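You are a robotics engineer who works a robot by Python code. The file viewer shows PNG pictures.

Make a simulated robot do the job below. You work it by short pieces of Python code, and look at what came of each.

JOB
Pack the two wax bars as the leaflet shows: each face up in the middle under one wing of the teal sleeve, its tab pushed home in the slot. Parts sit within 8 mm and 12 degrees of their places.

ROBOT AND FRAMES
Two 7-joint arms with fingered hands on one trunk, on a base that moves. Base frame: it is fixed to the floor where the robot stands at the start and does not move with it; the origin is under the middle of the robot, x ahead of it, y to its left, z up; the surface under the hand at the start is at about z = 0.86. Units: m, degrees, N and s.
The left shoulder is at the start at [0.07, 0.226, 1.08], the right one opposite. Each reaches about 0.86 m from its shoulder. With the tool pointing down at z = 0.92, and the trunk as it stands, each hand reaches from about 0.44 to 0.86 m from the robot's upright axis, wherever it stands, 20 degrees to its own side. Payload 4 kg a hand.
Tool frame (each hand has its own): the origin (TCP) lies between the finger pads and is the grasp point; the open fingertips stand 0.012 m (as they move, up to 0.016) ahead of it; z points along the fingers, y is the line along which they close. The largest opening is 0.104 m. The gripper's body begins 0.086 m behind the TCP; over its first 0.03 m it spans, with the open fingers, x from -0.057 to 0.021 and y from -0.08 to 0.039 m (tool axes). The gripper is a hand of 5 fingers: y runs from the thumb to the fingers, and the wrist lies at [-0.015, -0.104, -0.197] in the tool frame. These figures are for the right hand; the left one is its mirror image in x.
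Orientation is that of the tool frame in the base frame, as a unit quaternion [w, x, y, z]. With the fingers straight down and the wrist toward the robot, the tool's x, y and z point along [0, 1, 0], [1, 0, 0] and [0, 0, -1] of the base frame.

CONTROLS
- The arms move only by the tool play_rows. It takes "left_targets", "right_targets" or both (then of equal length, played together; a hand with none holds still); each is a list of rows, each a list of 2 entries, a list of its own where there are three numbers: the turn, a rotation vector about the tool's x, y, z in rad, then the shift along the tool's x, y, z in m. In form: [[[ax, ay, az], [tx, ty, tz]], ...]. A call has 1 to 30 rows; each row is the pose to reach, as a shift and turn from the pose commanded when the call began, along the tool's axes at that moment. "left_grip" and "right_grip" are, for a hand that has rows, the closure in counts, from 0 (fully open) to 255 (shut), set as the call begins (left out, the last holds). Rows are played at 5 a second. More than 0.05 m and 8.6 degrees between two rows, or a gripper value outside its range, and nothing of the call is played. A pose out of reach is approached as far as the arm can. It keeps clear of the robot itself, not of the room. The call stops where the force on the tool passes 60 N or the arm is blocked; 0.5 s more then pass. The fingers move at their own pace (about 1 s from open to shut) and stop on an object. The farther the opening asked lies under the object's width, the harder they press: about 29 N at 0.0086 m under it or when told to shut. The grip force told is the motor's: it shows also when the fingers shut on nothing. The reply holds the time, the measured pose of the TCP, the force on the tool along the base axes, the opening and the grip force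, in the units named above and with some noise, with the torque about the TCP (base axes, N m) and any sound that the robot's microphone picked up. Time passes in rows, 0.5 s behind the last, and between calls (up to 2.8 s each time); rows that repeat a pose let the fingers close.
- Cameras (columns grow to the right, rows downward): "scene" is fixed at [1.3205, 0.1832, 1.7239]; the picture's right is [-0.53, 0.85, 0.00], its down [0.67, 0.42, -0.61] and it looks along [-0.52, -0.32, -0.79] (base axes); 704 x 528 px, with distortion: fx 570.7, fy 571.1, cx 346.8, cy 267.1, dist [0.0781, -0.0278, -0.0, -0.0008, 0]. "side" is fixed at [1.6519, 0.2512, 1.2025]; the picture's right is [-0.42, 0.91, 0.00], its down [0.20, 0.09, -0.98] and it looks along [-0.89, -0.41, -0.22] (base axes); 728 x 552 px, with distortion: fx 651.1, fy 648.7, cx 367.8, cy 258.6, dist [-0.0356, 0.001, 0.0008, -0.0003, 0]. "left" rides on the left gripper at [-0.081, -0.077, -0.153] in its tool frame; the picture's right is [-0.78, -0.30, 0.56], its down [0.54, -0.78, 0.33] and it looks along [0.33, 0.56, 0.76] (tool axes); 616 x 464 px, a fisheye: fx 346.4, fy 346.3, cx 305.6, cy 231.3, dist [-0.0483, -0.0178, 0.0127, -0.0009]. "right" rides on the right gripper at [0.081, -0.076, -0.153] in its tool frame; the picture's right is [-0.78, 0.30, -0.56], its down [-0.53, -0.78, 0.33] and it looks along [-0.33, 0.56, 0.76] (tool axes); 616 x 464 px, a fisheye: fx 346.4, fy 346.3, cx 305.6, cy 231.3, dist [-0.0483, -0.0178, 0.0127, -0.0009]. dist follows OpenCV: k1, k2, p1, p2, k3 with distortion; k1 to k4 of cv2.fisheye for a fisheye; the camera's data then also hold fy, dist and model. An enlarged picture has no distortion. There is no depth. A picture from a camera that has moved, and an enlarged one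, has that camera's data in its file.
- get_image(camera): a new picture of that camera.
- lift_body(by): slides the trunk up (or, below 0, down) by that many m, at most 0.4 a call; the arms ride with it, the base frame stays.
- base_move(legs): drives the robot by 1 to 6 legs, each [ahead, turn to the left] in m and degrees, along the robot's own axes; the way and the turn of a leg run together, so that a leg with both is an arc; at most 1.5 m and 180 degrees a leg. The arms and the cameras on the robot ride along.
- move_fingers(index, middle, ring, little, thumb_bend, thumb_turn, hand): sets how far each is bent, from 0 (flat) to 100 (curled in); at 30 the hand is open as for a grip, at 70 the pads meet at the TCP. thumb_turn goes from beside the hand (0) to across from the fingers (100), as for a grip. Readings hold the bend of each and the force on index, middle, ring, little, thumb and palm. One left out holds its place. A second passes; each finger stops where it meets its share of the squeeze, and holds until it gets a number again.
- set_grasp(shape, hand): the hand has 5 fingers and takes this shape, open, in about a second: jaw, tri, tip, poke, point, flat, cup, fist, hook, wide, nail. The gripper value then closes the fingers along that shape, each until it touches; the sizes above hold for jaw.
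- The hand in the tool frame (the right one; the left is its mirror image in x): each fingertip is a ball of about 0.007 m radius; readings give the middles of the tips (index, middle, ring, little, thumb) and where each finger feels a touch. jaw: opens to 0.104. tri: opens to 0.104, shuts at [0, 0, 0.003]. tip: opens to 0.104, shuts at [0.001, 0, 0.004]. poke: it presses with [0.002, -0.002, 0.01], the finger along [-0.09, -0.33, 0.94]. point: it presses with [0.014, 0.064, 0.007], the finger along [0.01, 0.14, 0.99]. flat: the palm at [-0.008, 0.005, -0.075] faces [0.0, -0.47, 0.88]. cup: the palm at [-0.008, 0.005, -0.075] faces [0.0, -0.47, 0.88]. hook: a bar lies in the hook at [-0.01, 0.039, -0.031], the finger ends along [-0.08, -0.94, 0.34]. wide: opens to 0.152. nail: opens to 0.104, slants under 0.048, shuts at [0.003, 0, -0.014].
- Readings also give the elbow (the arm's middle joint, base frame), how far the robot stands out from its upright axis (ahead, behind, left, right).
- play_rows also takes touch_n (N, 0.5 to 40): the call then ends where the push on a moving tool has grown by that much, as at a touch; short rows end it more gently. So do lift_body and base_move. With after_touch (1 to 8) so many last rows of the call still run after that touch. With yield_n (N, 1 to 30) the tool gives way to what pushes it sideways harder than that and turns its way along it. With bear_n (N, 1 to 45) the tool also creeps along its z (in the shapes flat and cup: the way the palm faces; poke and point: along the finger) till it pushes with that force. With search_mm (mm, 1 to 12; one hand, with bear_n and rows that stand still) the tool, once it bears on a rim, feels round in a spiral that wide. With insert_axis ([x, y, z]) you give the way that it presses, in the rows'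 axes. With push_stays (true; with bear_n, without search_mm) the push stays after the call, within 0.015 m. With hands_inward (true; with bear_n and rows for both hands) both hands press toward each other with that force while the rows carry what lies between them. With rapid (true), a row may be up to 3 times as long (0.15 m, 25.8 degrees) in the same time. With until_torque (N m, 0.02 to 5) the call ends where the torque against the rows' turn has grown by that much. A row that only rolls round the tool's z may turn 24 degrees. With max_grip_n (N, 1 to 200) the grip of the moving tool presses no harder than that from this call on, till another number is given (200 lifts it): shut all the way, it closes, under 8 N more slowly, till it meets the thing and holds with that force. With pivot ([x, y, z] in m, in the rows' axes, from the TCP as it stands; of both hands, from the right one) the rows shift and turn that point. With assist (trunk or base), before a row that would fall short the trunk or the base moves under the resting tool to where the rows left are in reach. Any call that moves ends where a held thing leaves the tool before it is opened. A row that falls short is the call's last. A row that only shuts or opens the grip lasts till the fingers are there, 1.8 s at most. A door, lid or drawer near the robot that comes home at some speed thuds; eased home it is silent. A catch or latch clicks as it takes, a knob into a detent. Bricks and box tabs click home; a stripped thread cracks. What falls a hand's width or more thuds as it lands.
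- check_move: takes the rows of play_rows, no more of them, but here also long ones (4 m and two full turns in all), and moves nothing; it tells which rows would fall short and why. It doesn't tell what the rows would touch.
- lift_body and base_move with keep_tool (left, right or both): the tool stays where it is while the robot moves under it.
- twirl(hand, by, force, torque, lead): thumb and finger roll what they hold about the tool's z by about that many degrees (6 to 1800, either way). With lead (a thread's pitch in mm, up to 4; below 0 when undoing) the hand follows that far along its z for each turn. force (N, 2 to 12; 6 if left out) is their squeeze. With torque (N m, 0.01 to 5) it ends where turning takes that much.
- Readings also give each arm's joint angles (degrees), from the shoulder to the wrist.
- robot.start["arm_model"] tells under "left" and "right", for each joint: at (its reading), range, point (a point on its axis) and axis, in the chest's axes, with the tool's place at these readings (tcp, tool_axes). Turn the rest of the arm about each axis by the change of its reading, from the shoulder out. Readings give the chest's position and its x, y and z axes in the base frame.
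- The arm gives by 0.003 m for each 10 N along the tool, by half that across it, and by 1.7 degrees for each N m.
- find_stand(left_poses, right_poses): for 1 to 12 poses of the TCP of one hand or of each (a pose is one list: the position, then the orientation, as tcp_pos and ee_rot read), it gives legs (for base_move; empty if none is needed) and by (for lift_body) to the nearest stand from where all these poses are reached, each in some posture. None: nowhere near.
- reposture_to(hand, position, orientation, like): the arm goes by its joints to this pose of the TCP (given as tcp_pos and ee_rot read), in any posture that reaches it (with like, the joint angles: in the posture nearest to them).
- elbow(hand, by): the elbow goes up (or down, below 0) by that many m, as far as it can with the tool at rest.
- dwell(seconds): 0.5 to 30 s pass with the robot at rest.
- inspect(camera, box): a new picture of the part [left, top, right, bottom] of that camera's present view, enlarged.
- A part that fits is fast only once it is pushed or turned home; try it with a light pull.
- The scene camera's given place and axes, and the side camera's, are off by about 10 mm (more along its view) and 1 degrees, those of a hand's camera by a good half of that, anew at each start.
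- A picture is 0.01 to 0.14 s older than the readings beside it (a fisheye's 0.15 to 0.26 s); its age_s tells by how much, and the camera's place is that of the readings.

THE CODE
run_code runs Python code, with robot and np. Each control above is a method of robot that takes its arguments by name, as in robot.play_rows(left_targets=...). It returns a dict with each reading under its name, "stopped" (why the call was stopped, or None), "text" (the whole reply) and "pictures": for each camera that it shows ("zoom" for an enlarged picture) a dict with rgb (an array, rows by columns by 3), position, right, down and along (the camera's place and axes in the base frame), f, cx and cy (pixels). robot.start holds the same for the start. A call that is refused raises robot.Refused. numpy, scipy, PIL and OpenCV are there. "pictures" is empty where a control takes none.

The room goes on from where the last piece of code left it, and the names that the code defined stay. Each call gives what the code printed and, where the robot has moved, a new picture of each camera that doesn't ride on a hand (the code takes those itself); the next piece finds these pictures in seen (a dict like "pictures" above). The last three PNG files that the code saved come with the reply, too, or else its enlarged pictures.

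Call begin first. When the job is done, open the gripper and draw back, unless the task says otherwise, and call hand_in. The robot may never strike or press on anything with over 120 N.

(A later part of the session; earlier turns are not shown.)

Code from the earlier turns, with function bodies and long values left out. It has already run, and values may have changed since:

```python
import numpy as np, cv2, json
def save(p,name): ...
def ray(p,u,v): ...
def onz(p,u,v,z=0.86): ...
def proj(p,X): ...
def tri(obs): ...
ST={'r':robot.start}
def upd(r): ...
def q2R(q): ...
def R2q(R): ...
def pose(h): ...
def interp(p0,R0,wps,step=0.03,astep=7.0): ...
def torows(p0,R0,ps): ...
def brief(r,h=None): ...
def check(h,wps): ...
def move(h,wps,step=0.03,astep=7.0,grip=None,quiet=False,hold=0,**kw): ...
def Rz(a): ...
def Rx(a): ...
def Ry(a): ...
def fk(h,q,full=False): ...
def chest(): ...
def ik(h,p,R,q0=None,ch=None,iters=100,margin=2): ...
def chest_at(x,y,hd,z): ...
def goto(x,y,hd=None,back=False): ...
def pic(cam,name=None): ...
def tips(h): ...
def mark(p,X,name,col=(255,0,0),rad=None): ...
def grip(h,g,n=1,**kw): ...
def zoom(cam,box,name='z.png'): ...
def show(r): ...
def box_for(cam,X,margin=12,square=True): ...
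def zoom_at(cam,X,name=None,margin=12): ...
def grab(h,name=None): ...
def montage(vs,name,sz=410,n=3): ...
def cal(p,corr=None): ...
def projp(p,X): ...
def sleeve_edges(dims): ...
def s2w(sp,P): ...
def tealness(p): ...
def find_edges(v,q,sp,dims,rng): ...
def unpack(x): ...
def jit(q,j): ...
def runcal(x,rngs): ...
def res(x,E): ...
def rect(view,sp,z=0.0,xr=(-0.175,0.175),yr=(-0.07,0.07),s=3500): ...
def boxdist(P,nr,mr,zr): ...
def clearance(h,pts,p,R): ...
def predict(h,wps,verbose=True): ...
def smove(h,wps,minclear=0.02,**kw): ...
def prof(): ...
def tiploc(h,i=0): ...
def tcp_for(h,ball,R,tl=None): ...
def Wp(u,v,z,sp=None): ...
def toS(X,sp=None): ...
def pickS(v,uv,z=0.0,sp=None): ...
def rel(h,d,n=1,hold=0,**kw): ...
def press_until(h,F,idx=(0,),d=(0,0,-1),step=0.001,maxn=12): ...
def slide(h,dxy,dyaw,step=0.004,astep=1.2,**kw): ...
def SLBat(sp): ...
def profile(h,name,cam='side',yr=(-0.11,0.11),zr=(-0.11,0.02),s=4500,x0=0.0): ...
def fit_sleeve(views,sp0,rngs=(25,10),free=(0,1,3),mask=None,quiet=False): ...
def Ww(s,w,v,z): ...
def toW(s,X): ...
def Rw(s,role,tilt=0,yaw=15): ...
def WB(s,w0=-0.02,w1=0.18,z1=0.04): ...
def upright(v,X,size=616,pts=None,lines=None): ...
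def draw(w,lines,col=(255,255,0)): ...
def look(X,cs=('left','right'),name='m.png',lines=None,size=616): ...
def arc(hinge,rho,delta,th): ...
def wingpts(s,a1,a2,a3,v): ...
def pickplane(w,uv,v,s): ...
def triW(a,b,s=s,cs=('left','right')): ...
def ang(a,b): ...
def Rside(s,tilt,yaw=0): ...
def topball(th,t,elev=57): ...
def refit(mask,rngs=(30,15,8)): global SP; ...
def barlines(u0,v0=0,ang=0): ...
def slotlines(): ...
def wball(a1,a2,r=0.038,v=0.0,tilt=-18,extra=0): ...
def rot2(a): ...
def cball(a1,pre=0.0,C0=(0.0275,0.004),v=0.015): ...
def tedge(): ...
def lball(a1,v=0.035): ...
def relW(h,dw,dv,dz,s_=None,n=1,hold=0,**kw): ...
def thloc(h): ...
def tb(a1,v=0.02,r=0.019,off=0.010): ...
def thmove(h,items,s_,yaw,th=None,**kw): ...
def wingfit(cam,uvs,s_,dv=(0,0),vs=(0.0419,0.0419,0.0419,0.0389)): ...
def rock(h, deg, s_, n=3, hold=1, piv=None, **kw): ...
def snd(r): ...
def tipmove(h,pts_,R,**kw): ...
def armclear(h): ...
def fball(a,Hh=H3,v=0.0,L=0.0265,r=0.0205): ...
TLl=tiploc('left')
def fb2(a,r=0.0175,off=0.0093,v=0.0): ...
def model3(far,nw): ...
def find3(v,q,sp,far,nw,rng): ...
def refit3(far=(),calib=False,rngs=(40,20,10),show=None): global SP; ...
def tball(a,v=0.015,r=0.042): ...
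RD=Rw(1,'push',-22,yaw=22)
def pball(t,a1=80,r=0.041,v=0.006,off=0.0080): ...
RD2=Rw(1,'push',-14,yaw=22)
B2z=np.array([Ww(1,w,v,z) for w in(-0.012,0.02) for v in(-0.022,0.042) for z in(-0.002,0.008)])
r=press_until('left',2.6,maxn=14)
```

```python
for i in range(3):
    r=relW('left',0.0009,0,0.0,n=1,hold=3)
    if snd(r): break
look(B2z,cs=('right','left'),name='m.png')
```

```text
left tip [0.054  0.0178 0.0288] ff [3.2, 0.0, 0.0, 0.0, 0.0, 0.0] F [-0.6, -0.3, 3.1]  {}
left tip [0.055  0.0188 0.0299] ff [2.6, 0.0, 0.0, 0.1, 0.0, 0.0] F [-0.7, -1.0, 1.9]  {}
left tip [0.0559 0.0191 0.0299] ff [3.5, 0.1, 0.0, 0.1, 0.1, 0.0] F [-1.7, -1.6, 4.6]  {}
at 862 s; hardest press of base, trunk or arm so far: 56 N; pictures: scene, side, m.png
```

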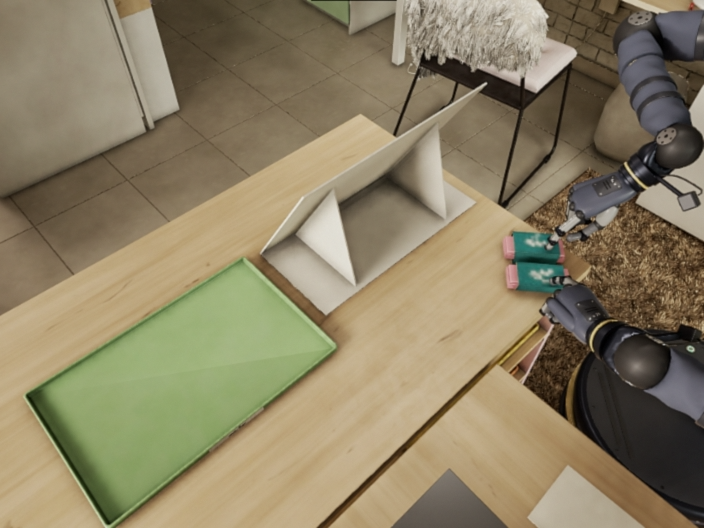

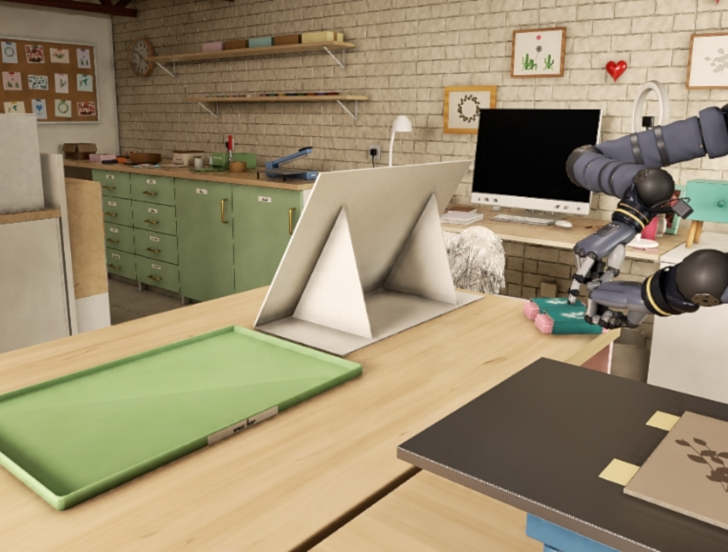

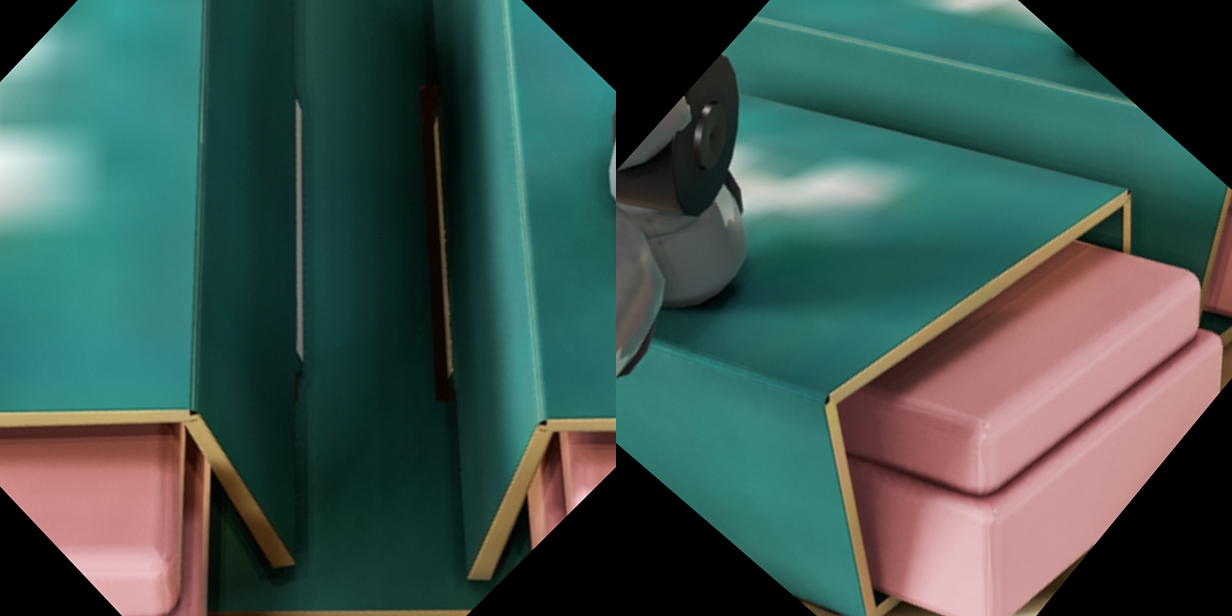

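```python
for i in range(2):
    r=relW('left',0.0009,0,-0.0002,n=1,hold=3)
    if snd(r): break
look(B2z,cs=('right','left'),name='m.png')
```

```text
left tip [0.0574 0.0198 0.0293] ff [3.5, 0.0, 0.0, 0.0, 0.0, 0.1] F [-0.4, -0.5, 4.0]  {}
left tip [0.0574 0.02   0.0291] ff [3.8, 0.1, 0.0, 0.0, 0.0, 0.0] F [-1.4, -1.5, 4.0]  {}
at 864 s; hardest press of base, trunk or arm so far: 56 N; pictures: scene, side, m.png
```

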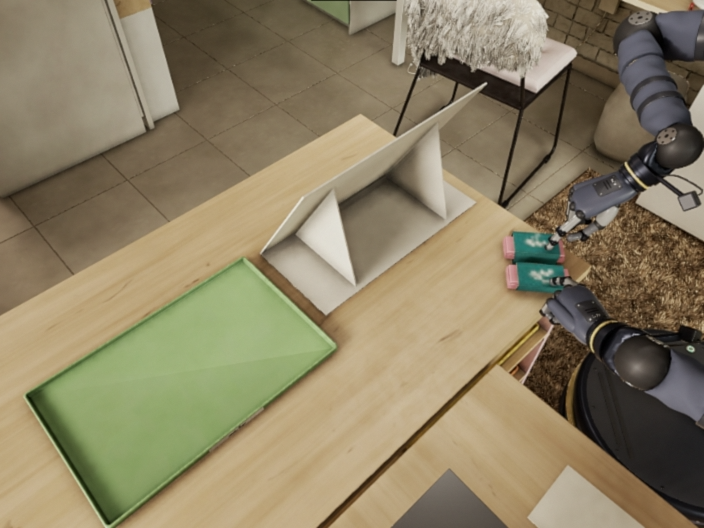

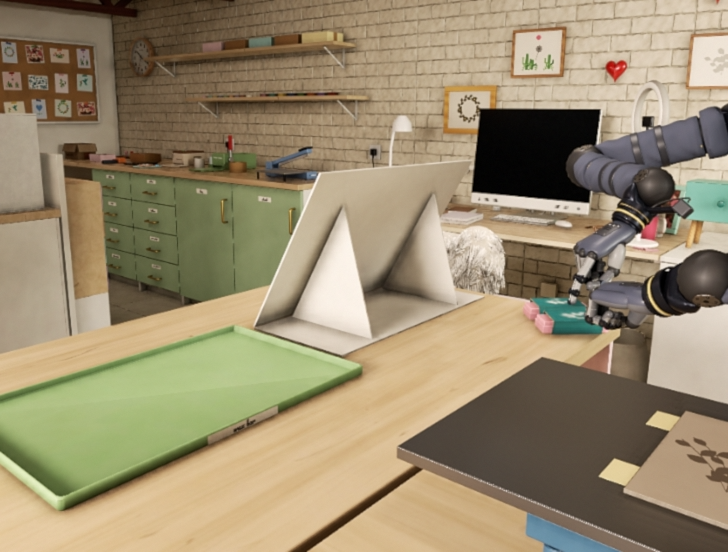

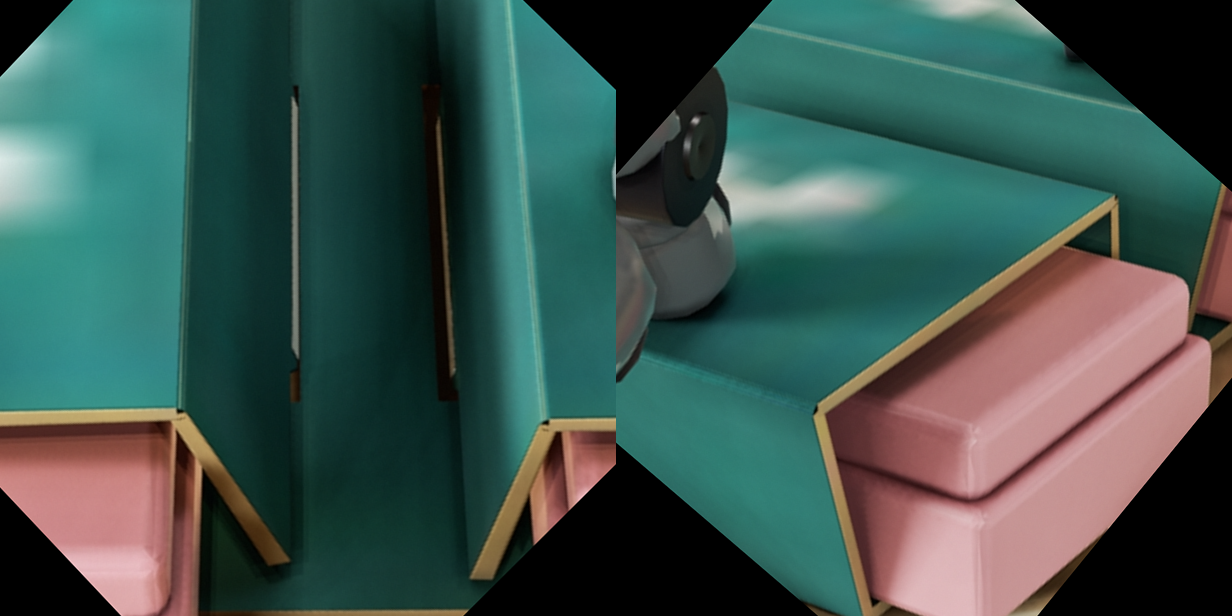

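```python
r=relW('left',-0.0004,0,0.0022,n=2,hold=3)
look(B2z,cs=('right','left'),name='m2.png')
r=relW('left',-0.0012,0,0.0,n=1,hold=4)
look(B2z,cs=('right','left'),name='m.png')
```

```text
left tip [0.0575 0.0191 0.0302] ff [2.1, 0.1, 0.0, 0.1, 0.0, 0.0] F [-1.6, -0.1, 2.4]  {}
left tip [0.0574 0.017  0.0304] ff [1.7, 0.0, 0.0, 0.0, 0.1, 0.1] F [0.4, 0.7, 1.3]  {}
at 867 s; hardest press of base, trunk or arm so far: 56 N; pictures: scene, side, m2.png, m.png
```

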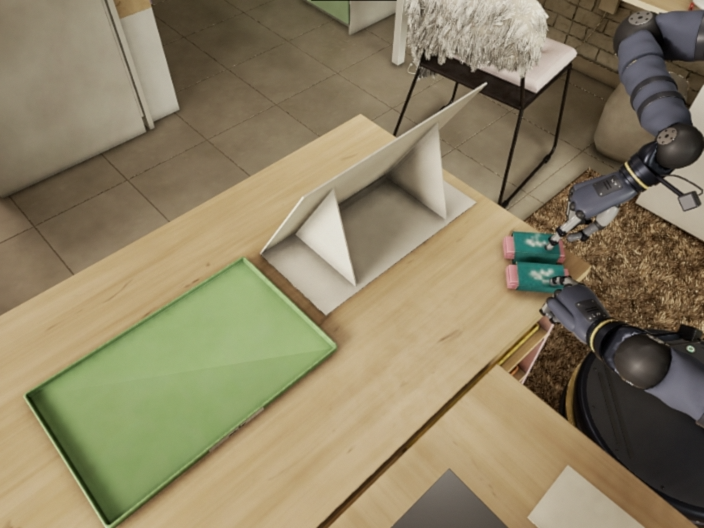

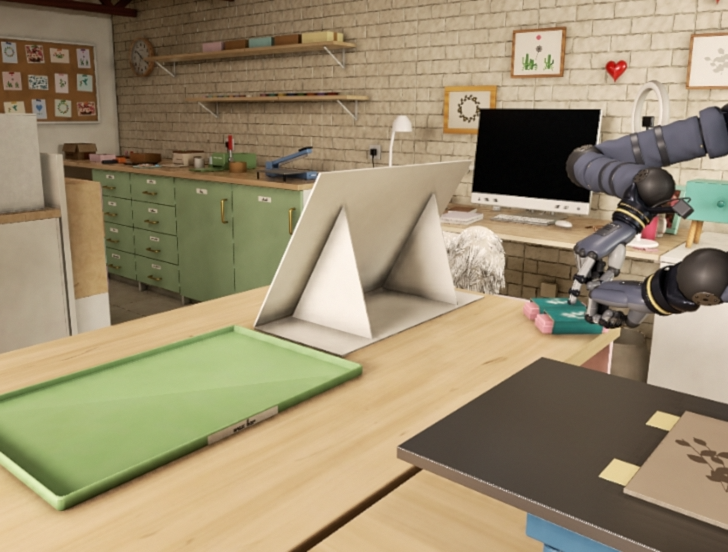

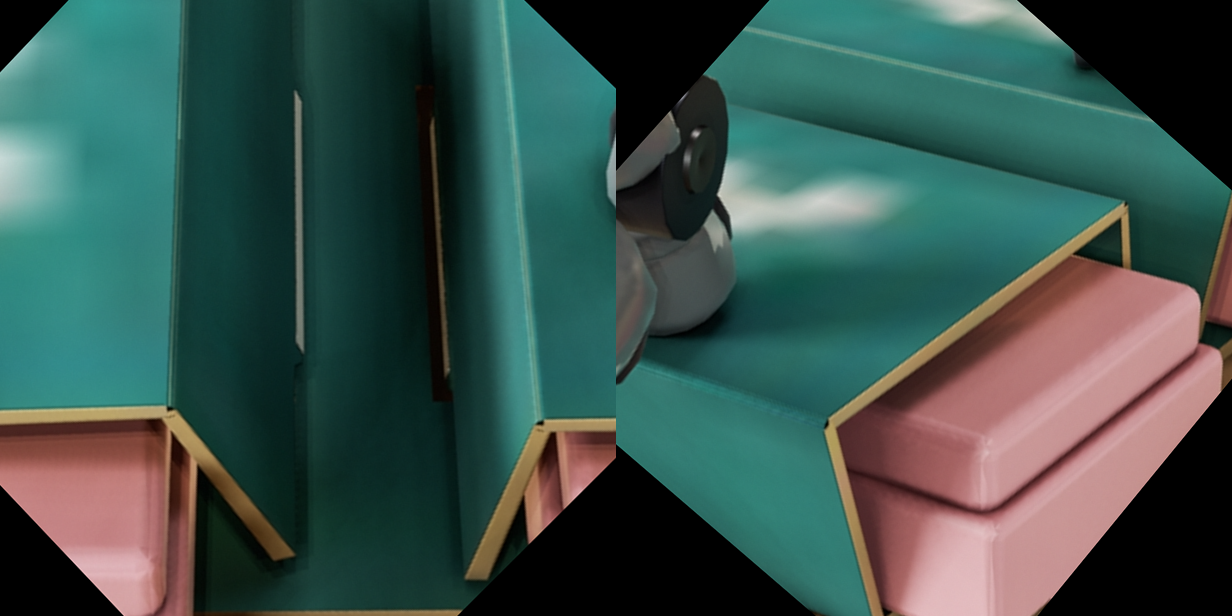

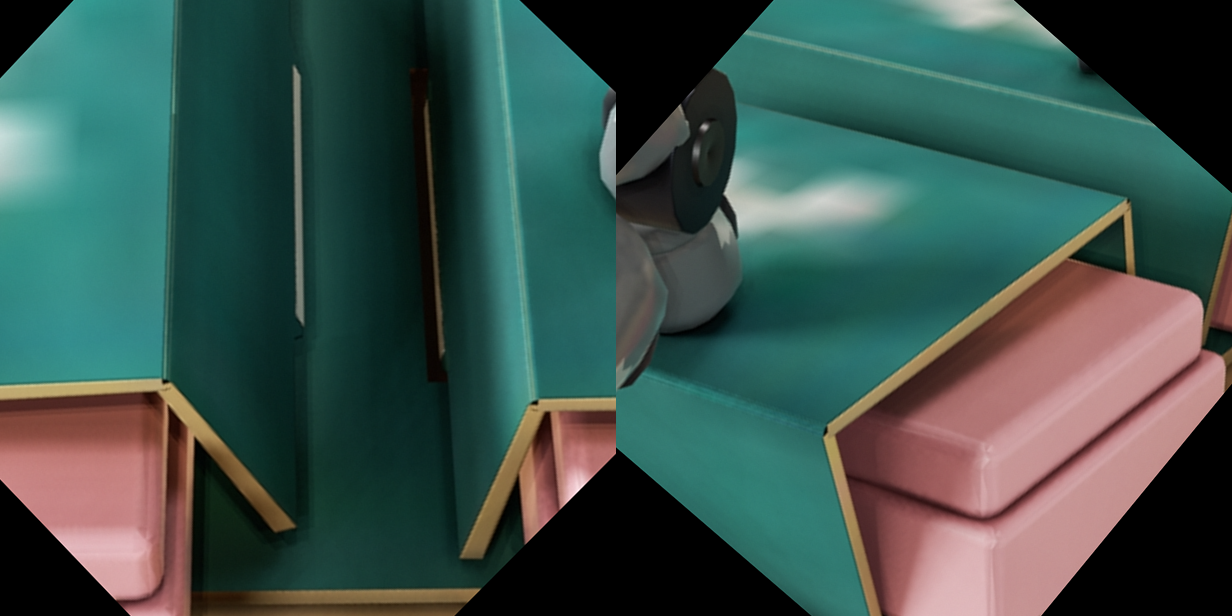

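```python
relW('left',0.001,0,0.006,n=3,hold=1)
relW('left',0.012,0,0.014,n=4,hold=1)
relW('left',0.05,0.01,0.02,n=4,hold=2)
refit3((),show=None)
B9=np.array([Ww(1,w,v,z) for w in(-0.015,0.075) for v in(-0.055,-0.03) for z in(-0.002,0.055)])
look(B9,cs=('scene','side'),name='m3.png',lines=[wingpts(1,74,78,67,-0.0419),wingpts(-1,81,99,82,-0.0419)]+barlines(0.0375))
B8=np.array([Ww(1,w,v,z) for w in(-0.02,0.075) for v in(0.0,0.05) for z in(-0.002,0.05)])
look(B8,cs=('right','left'),name='m.png',lines=[wingpts(1,74,78,67,0.0419)])
```

```text
left tip [0.0568 0.018  0.0369] ff [0.1, 0.1, 0.0, 0.0, 0.1, 0.1] F [0.4, 0.0, 0.1]  {}
left tip [0.0682 0.019  0.0501] ff [0.0, 0.1, 0.1, 0.1, 0.0, 0.0] F [-0.1, 0.1, 0.2]  {}
left tip [0.12   0.0272 0.0702] ff [0.0, 0.0, 0.0, 0.1, 0.1, 0.1] F [0.5, 0.0, 0.3]  {}
fit [25, 19] rms 0.40 [ 0.5464  0.114   0.8624 27.0591] change [0.0001 0.0001 0.     0.0624]
at 871 s; hardest press of base, trunk or arm so far: 56 N; pictures: scene, side, m3.png, m.png
```

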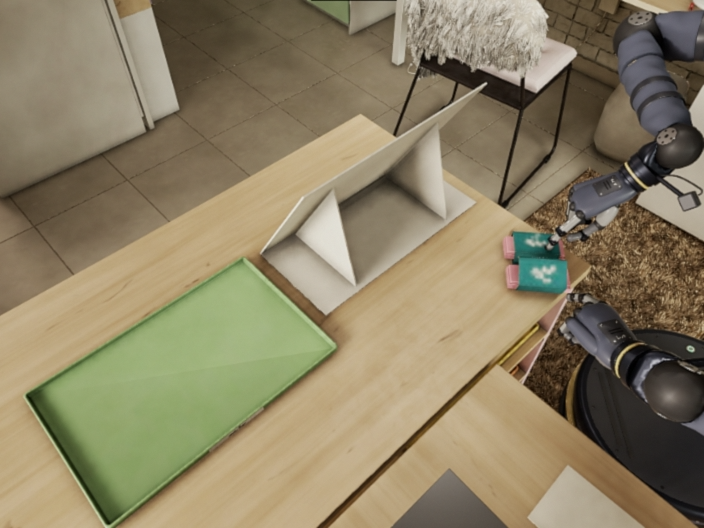

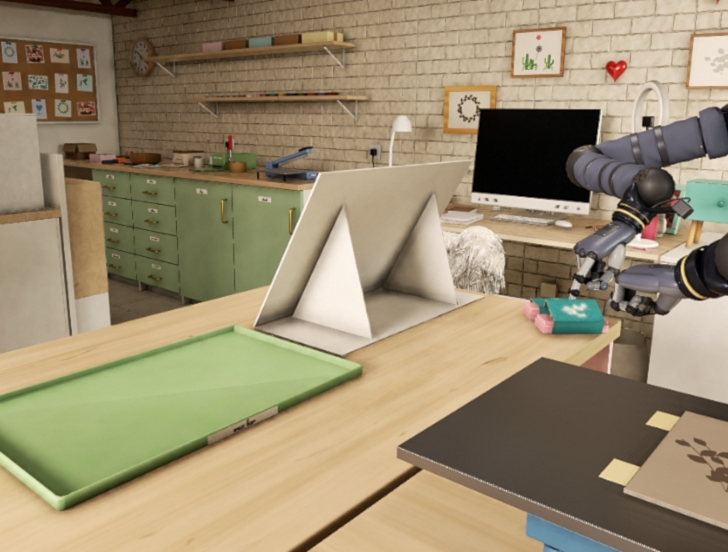

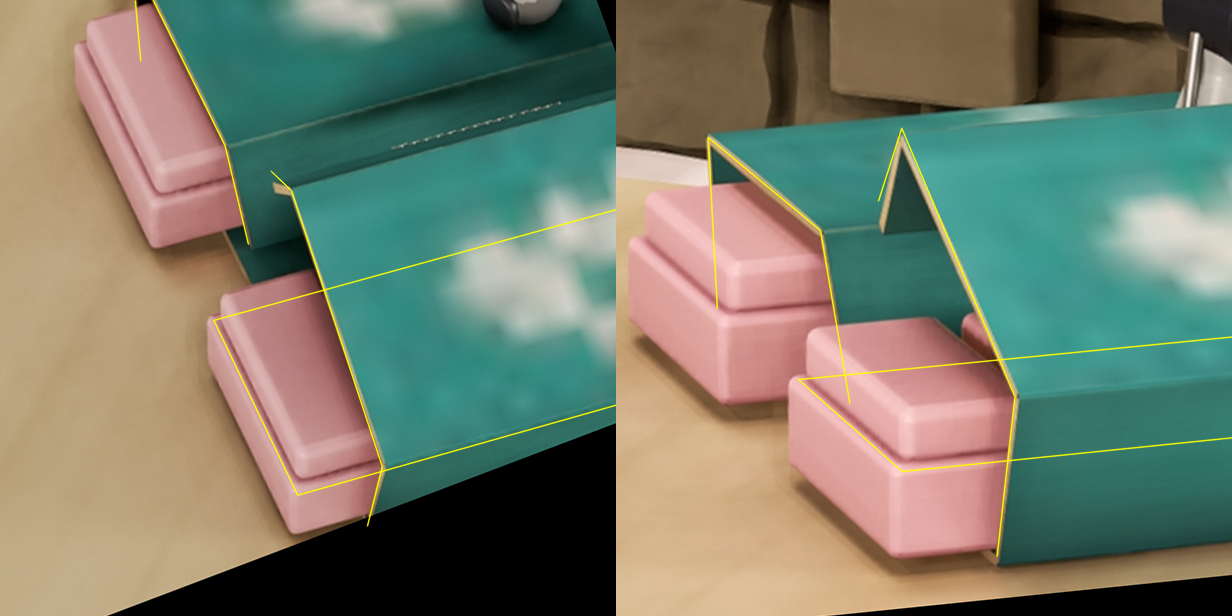

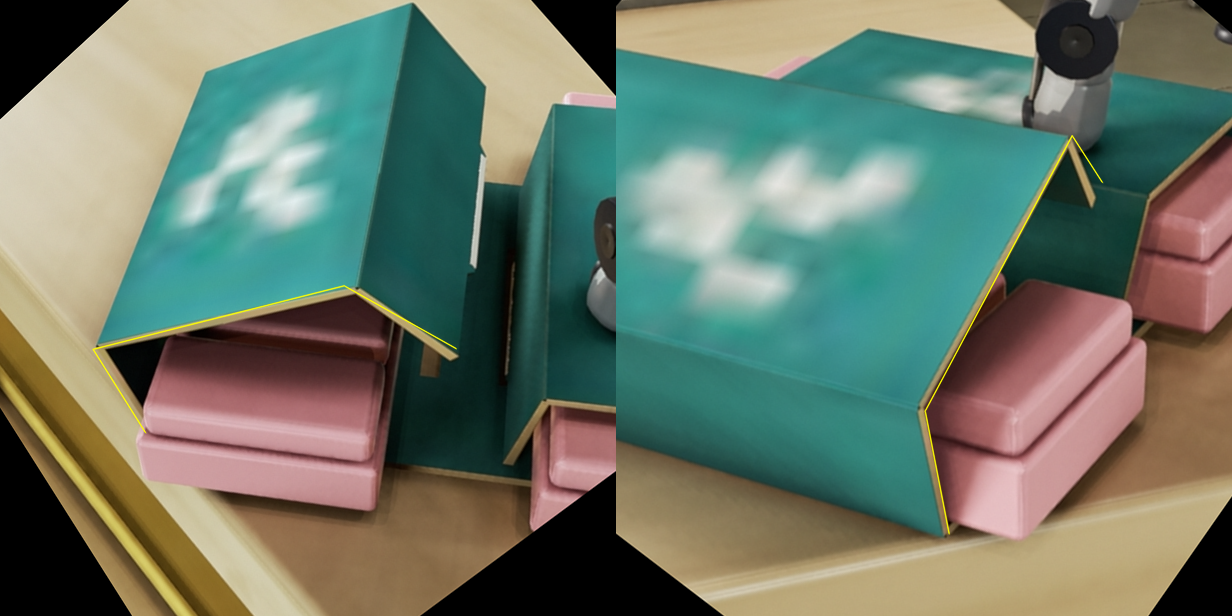

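```python
r=upd(robot.set_grasp(shape='tip',hand='left'))
r=grip('left',92,4); print(r['left_grip_width'],r['left_fingertips'],r['left_bend'])
TH=thloc('left');IX=tiploc('left');print(TH,IX,np.linalg.norm(TH-IX))
for yaw in(5,10,15):
    R=Rw(1,'push',-18,yaw=yaw);print(yaw,end=' ');predict('left',[(Ww(1,0.10,0.012,0.07)-R@TH,R),(Ww(1,0.077,0.012,0.016)-R@TH,R)])
```

```text
0.0658 [[0.0008, 0.0396, 0.0039], [0.009, -0.0048, -0.0472], [0.0244, -0.007, -0.0547], [0.0368, -0.0078, -0.0614], [-0.0006, -0.0424, 0.0032]] [44.0, 93.0, 95.0, 96.0, 46.0, 100.0]
[-0.0006 -0.0424  0.0032] [0.0008 0.0396 0.0039] 0.08201493766381832
5 left pred elbow [0.777 0.516 1.048] q [ 58.  37. -66.  87. 108. -55. -58.] err 0.0000 {'press': 0.175, 'bed': 0.197, 'stand': 0.231, 'rib': 0.198}
10 left pred elbow [0.781 0.524 1.05 ] q [ 57.  38. -67.  90. 105. -51. -52.] err 0.0000 {'press': 0.176, 'bed': 0.199, 'stand': 0.233, 'rib': 0.2}
15 left pred elbow [0.784 0.531 1.052] q [ 57.  40. -68.  92. 101. -46. -45.] err 0.0000 {'press': 0.177, 'bed': 0.2, 'stand': 0.235, 'rib': 0.202}
at 874 s; hardest press of base, trunk or arm so far: 56 N; pictures: scene, side
```

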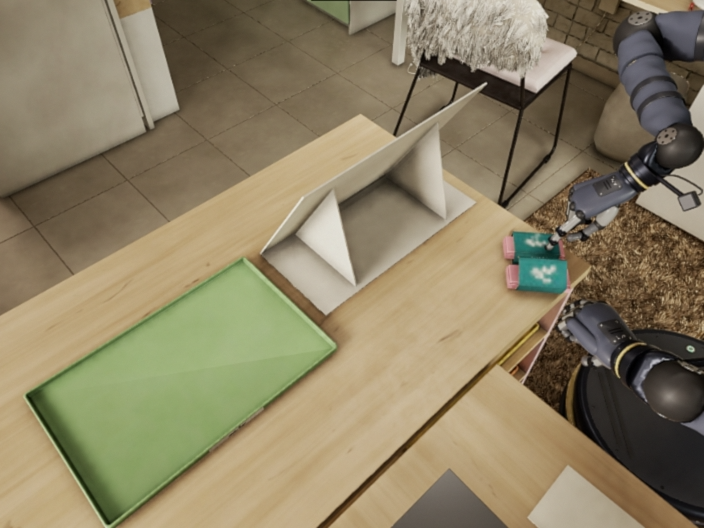

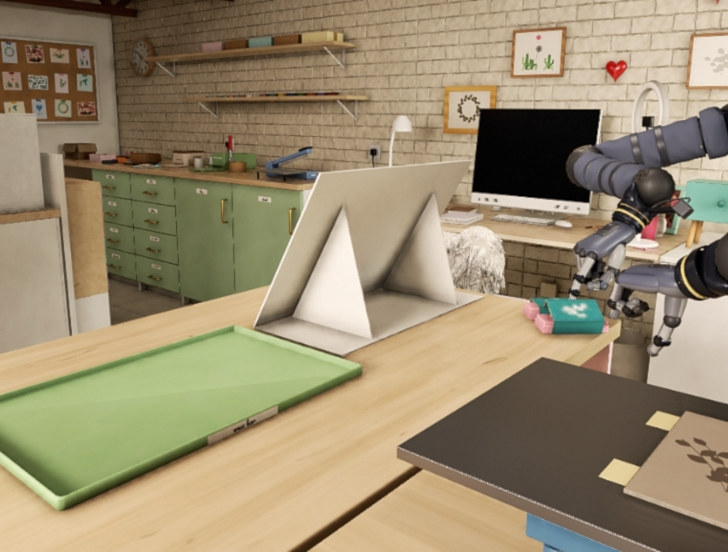

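```python
relW('left',0,0,0.03,n=2)
thmove('left',[((0.12,0.02,0.075),-18),((0.080,0.008,0.062),-16),((0.080,0.008,0.035),-16),((0.079,0.008,0.016),-16)],1,6,th=TH,step=0.01,astep=3,hold=1);armclear('left')
B8=np.array([Ww(1,w,v,z) for w in(-0.03,0.09) for v in(-0.01,0.045) for z in(-0.002,0.06)])
look(B8,cs=('right','left'),name='m.png')
look(np.array([Ww(1,w,v,z) for w in(-0.03,0.09) for v in(-0.055,0.03) for z in(-0.002,0.06)]),cs=('scene','side'),name='m2.png')
print(ST['r']['right_finger forces'])
```

```text
left tip [0.1426 0.023  0.0872] ff [0.1, 0.1, 0.1, 0.0, 0.1, 0.0] F [-0.5, -0.1, -0.2]  {}
left thumb [0.0791 0.0062 0.0172] index [ 0.0007 -0.0035  0.0392] F [0.2, 0.0, -0.2] ff [0.0, 0.0, 0.0, 0.0, 0.0, 0.0]  []
left elbow [0.7749, 0.5117, 1.0472] q [ 57.8  35.8 -66.7  85.4 106.1 -55.1 -56.7] {'press': 0.213, 'bed': 0.244, 'stand': 0.226, 'rib': 0.193}
[7.6, 0.0, 0.1, 0.0, 0.1, 0.1]
at 879 s; hardest press of base, trunk or arm so far: 56 N; pictures: scene, side, m.png, m2.png
```

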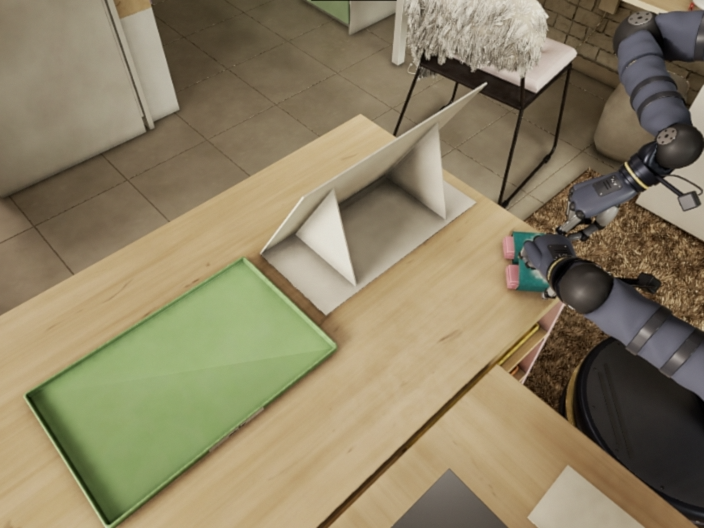

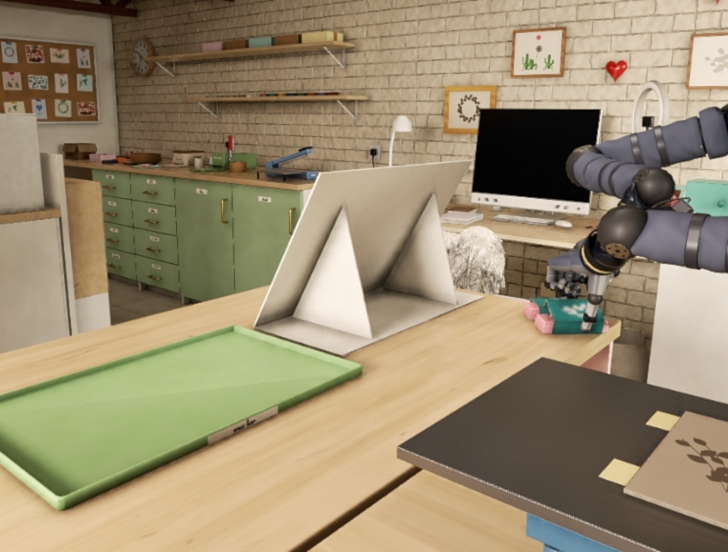

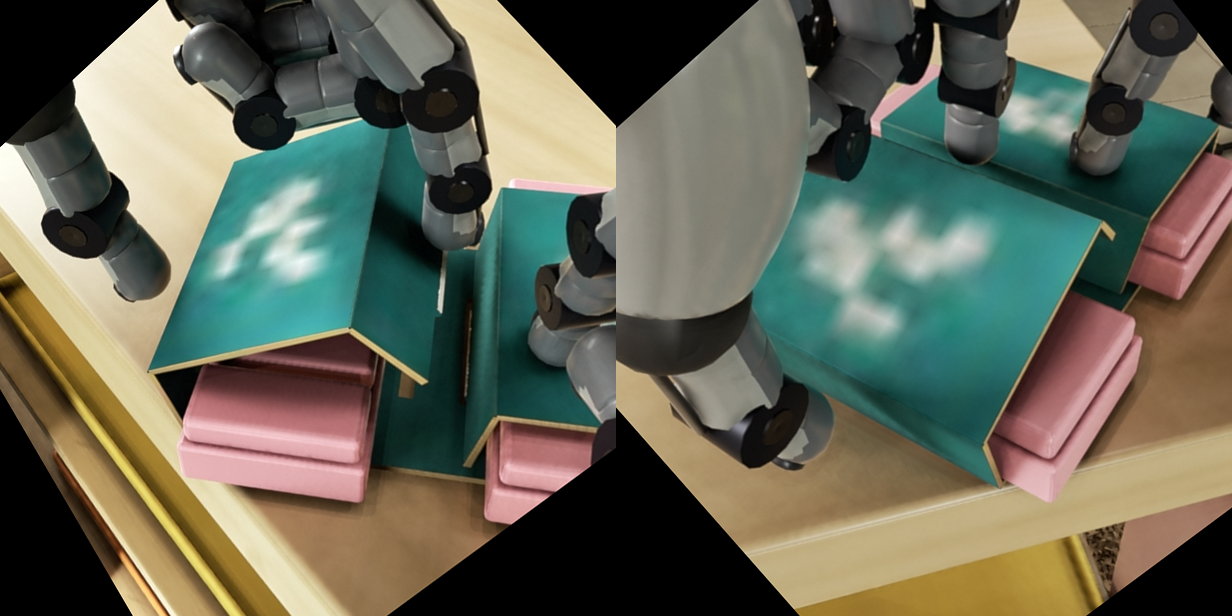

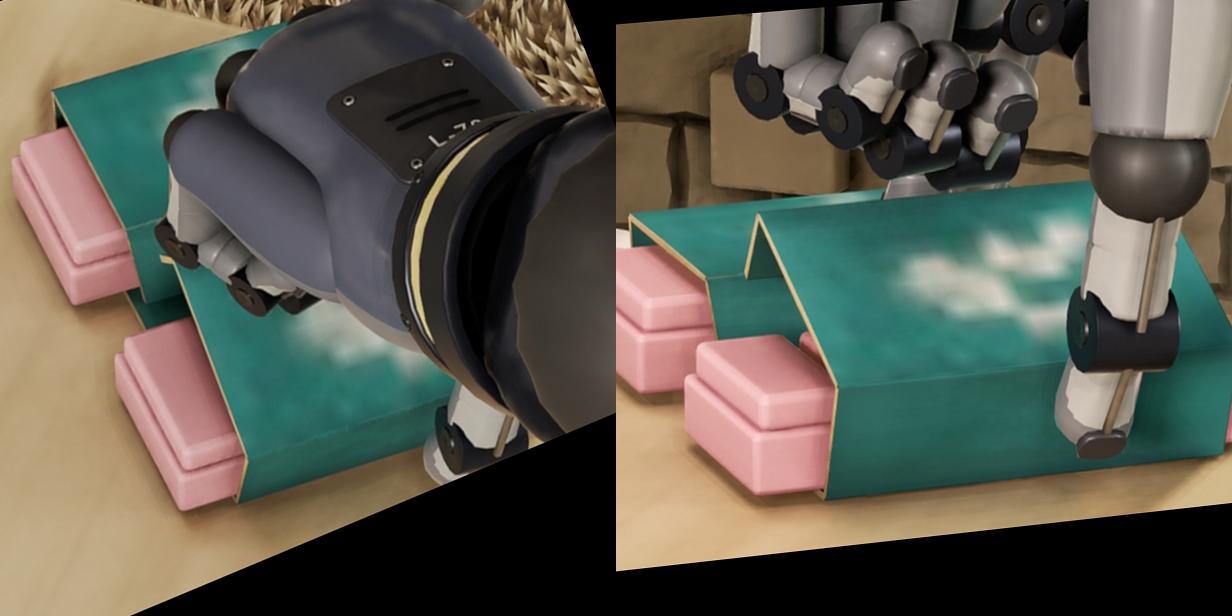

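```python
r=rock('left',3.5,1,n=2)
G=92
def show2(r):
    T=toW(1,tips('left'));print('g',G,'thumb',T[4].round(4),'index',T[0].round(4),'ff',r['left_finger forces'],'gf',r['left_grasp_force'],r['stopped'] or '',snd(r))
G=106;r=grip('left',G,2);show2(r)
def pinchstep(dg=10,comp=0.00195,up=0.75):
    global G
    p,R=pose('left');ax=-(Wp(0,1,0)-Wp(0,0,0));d=Ww(1,comp,0.1*comp,-0.23*comp)-Ww(1,0,0,0)
    row=[(R.T@ax*np.radians(-up)).tolist(),(R.T@d).tolist()]
    r=upd(robot.play_rows(left_targets=[row,row],pivot=list(map(float,thloc('left')))))
    G+=dg;r=grip('left',G,2);show2(r);return r
r=pinchstep()
look(B8,cs=('right','left'),name='m.png')
```

```text
left thumb [0.079  0.0069 0.0157] index [-0.0005 -0.0029  0.0332] F [0.3, 0.2, 0.0] ff [0.0, 0.0, 0.0, 0.0, 0.0, 0.1]  []
g 106 thumb [0.0779 0.0065 0.0163] index [ 0.0016 -0.0017  0.0333] ff [0.1, 0.0, 0.0, 0.0, 0.0, 0.0] gf 0.0  []
g 116 thumb [0.0768 0.0069 0.0185] index [ 0.0004 -0.0016  0.0355] ff [0.2, 0.0, 0.0, 0.1, 0.1, 0.1] gf 0.0  []
at 883 s; hardest press of base, trunk or arm so far: 56 N; pictures: scene, side, m.png
```

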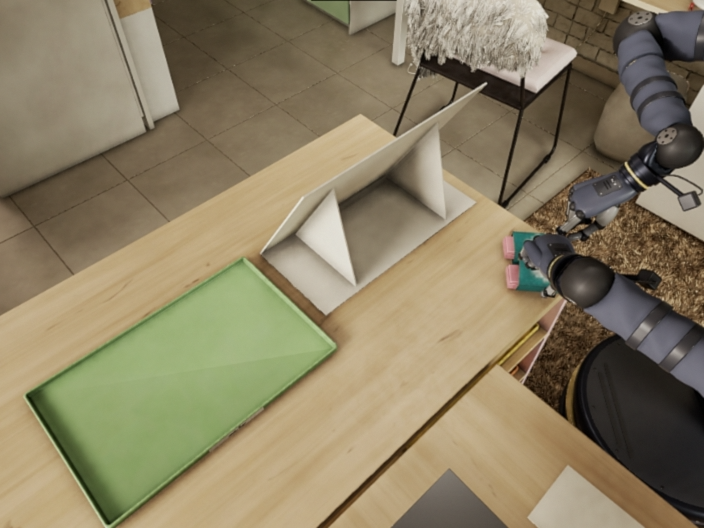

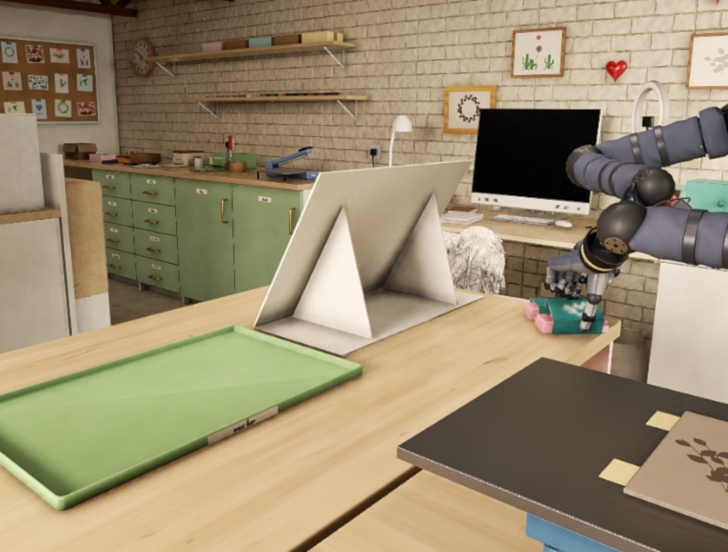

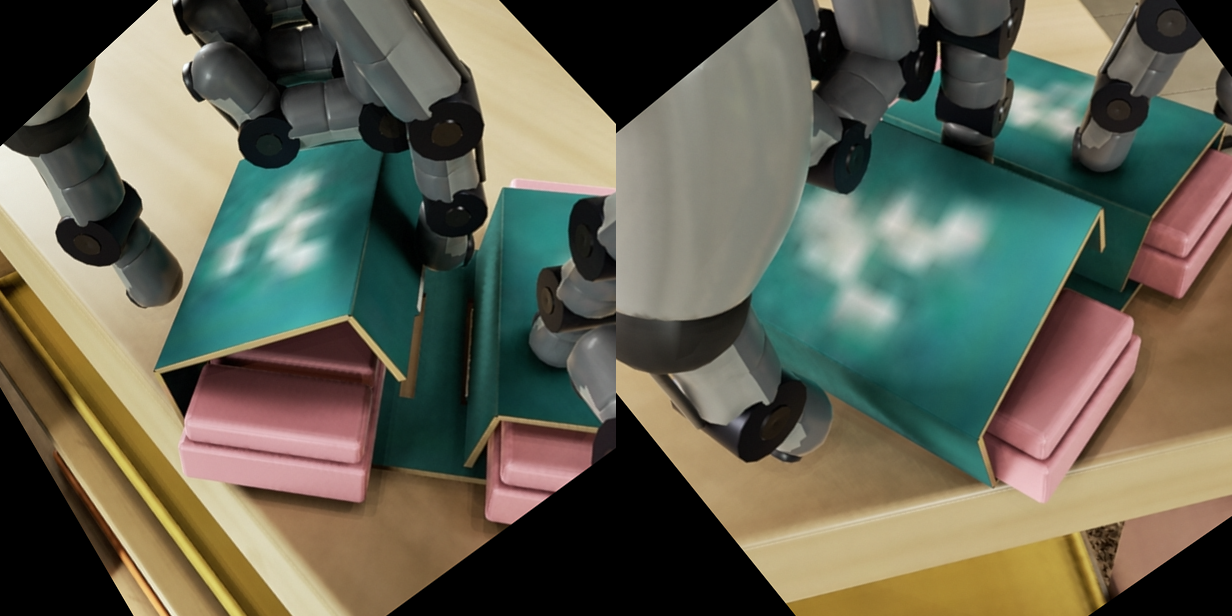

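```python
r=pinchstep();r=pinchstep()
print(r['left_grip_width'],r['left_fingertips'])
look(B8,cs=('right','left'),name='m.png',lines=[wingpts(1,74,72,110,0.0419)])
look(np.array([Ww(1,w,v,z) for w in(-0.015,0.075) for v in(-0.055,-0.03) for z in(-0.002,0.06)]),cs=('scene','side'),name='m2.png',lines=[wingpts(1,74,72,110,-0.0419)])
```

```text
g 126 thumb [0.0766 0.0049 0.0176] index [ 0.0087 -0.001   0.0334] ff [0.3, 0.0, 0.0, 0.0, 0.0, 0.0] gf 0.0  []
g 136 thumb [0.0752 0.0043 0.0164] index [ 0.0078 -0.0033  0.0325] ff [0.3, 0.0, 0.0, 0.0, 0.0, 0.0] gf 0.1  []
0.0539 [[0.0015, 0.0364, 0.0044], [0.009, -0.0048, -0.0472], [0.0247, -0.0075, -0.0556], [0.037, -0.0078, -0.062], [0.0007, -0.0333, 0.0025]]
at 887 s; hardest press of base, trunk or arm so far: 56 N; pictures: scene, side, m.png, m2.png
```

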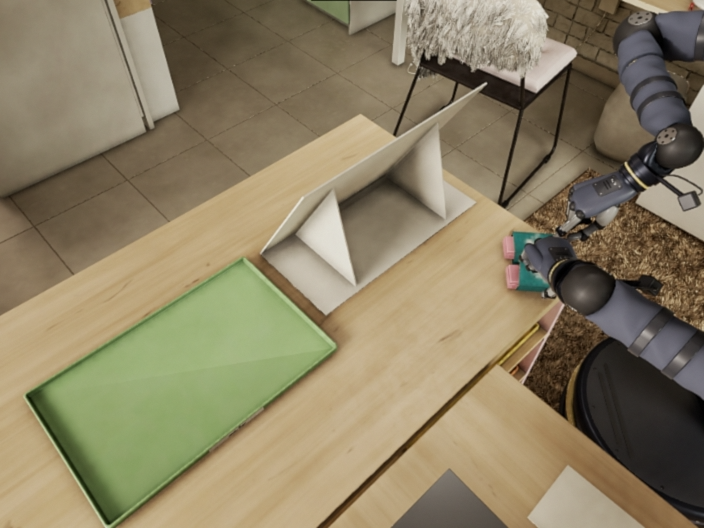

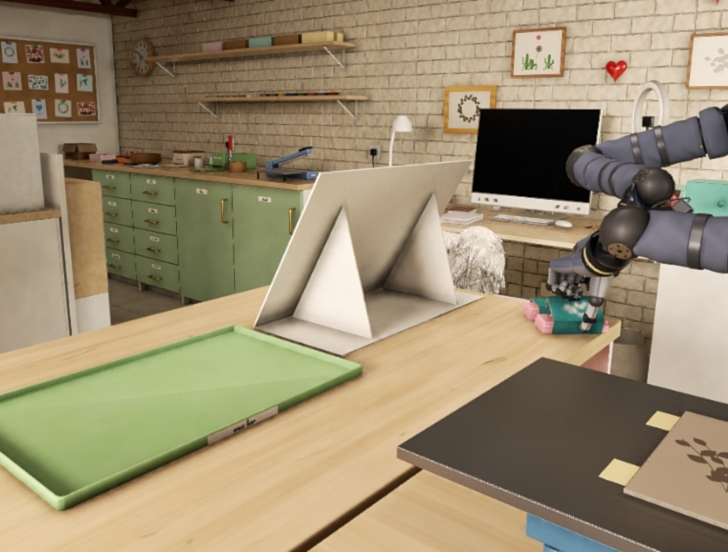

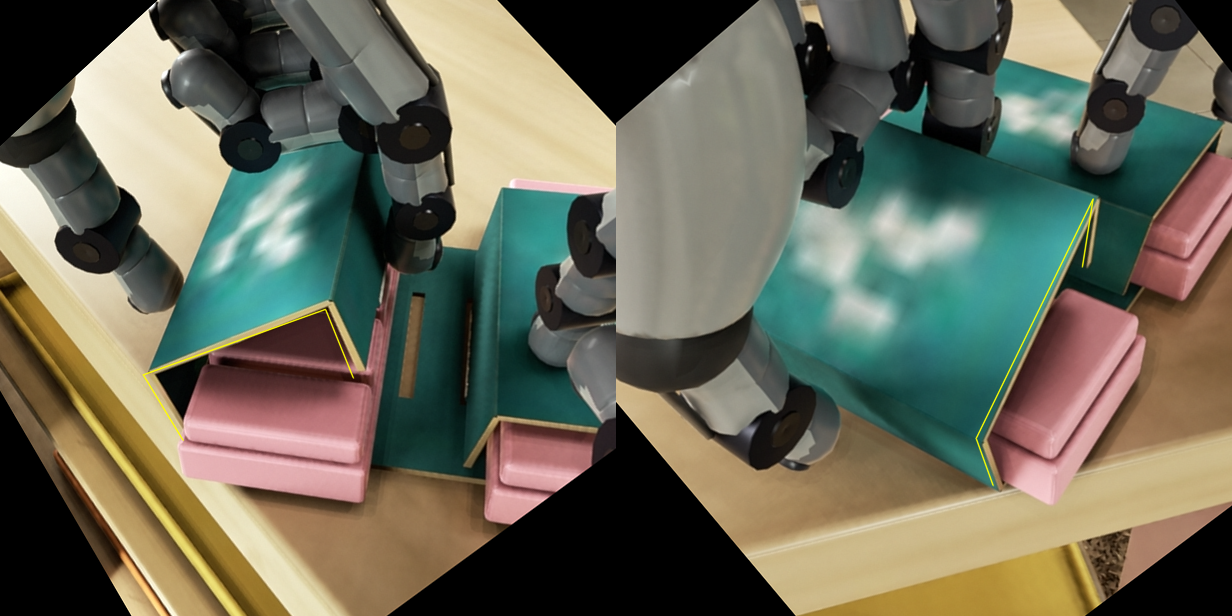

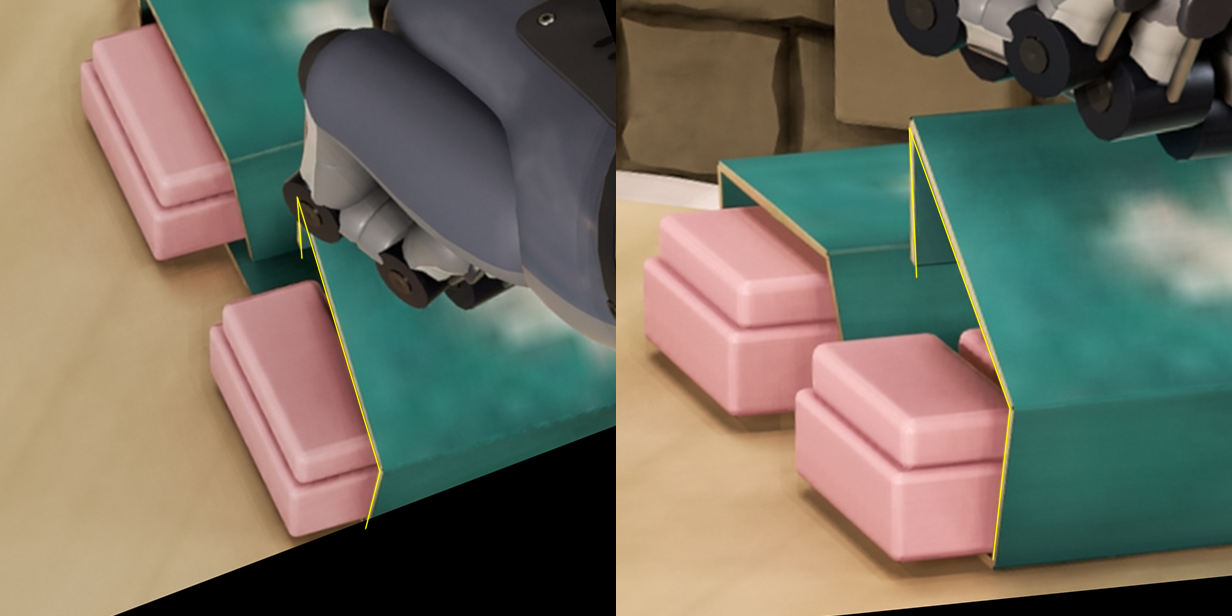

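```python
r=pinchstep(up=0.2);r=pinchstep(up=0.2)
look(B8,cs=('right','left'),name='m.png',lines=[wingpts(1,74,70,124,0.0419)])
look(np.array([Ww(1,w,v,z) for w in(-0.015,0.075) for v in(-0.055,-0.03) for z in(-0.002,0.06)]),cs=('scene','side'),name='m2.png',lines=[wingpts(1,74,70,124,-0.0419)])
```

```text
g 146 thumb [0.0774 0.0047 0.0172] index [ 0.0182 -0.0008  0.0328] ff [0.7, 0.1, 0.0, 0.0, 0.0, 0.1] gf 0.1  []
g 156 thumb [0.0777 0.0055 0.017 ] index [0.0219 0.0004 0.0321] ff [0.9, 0.0, 0.1, 0.0, 0.0, 0.0] gf 0.1  []
at 891 s; hardest press of base, trunk or arm so far: 56 N; pictures: scene, side, m.png, m2.png
```

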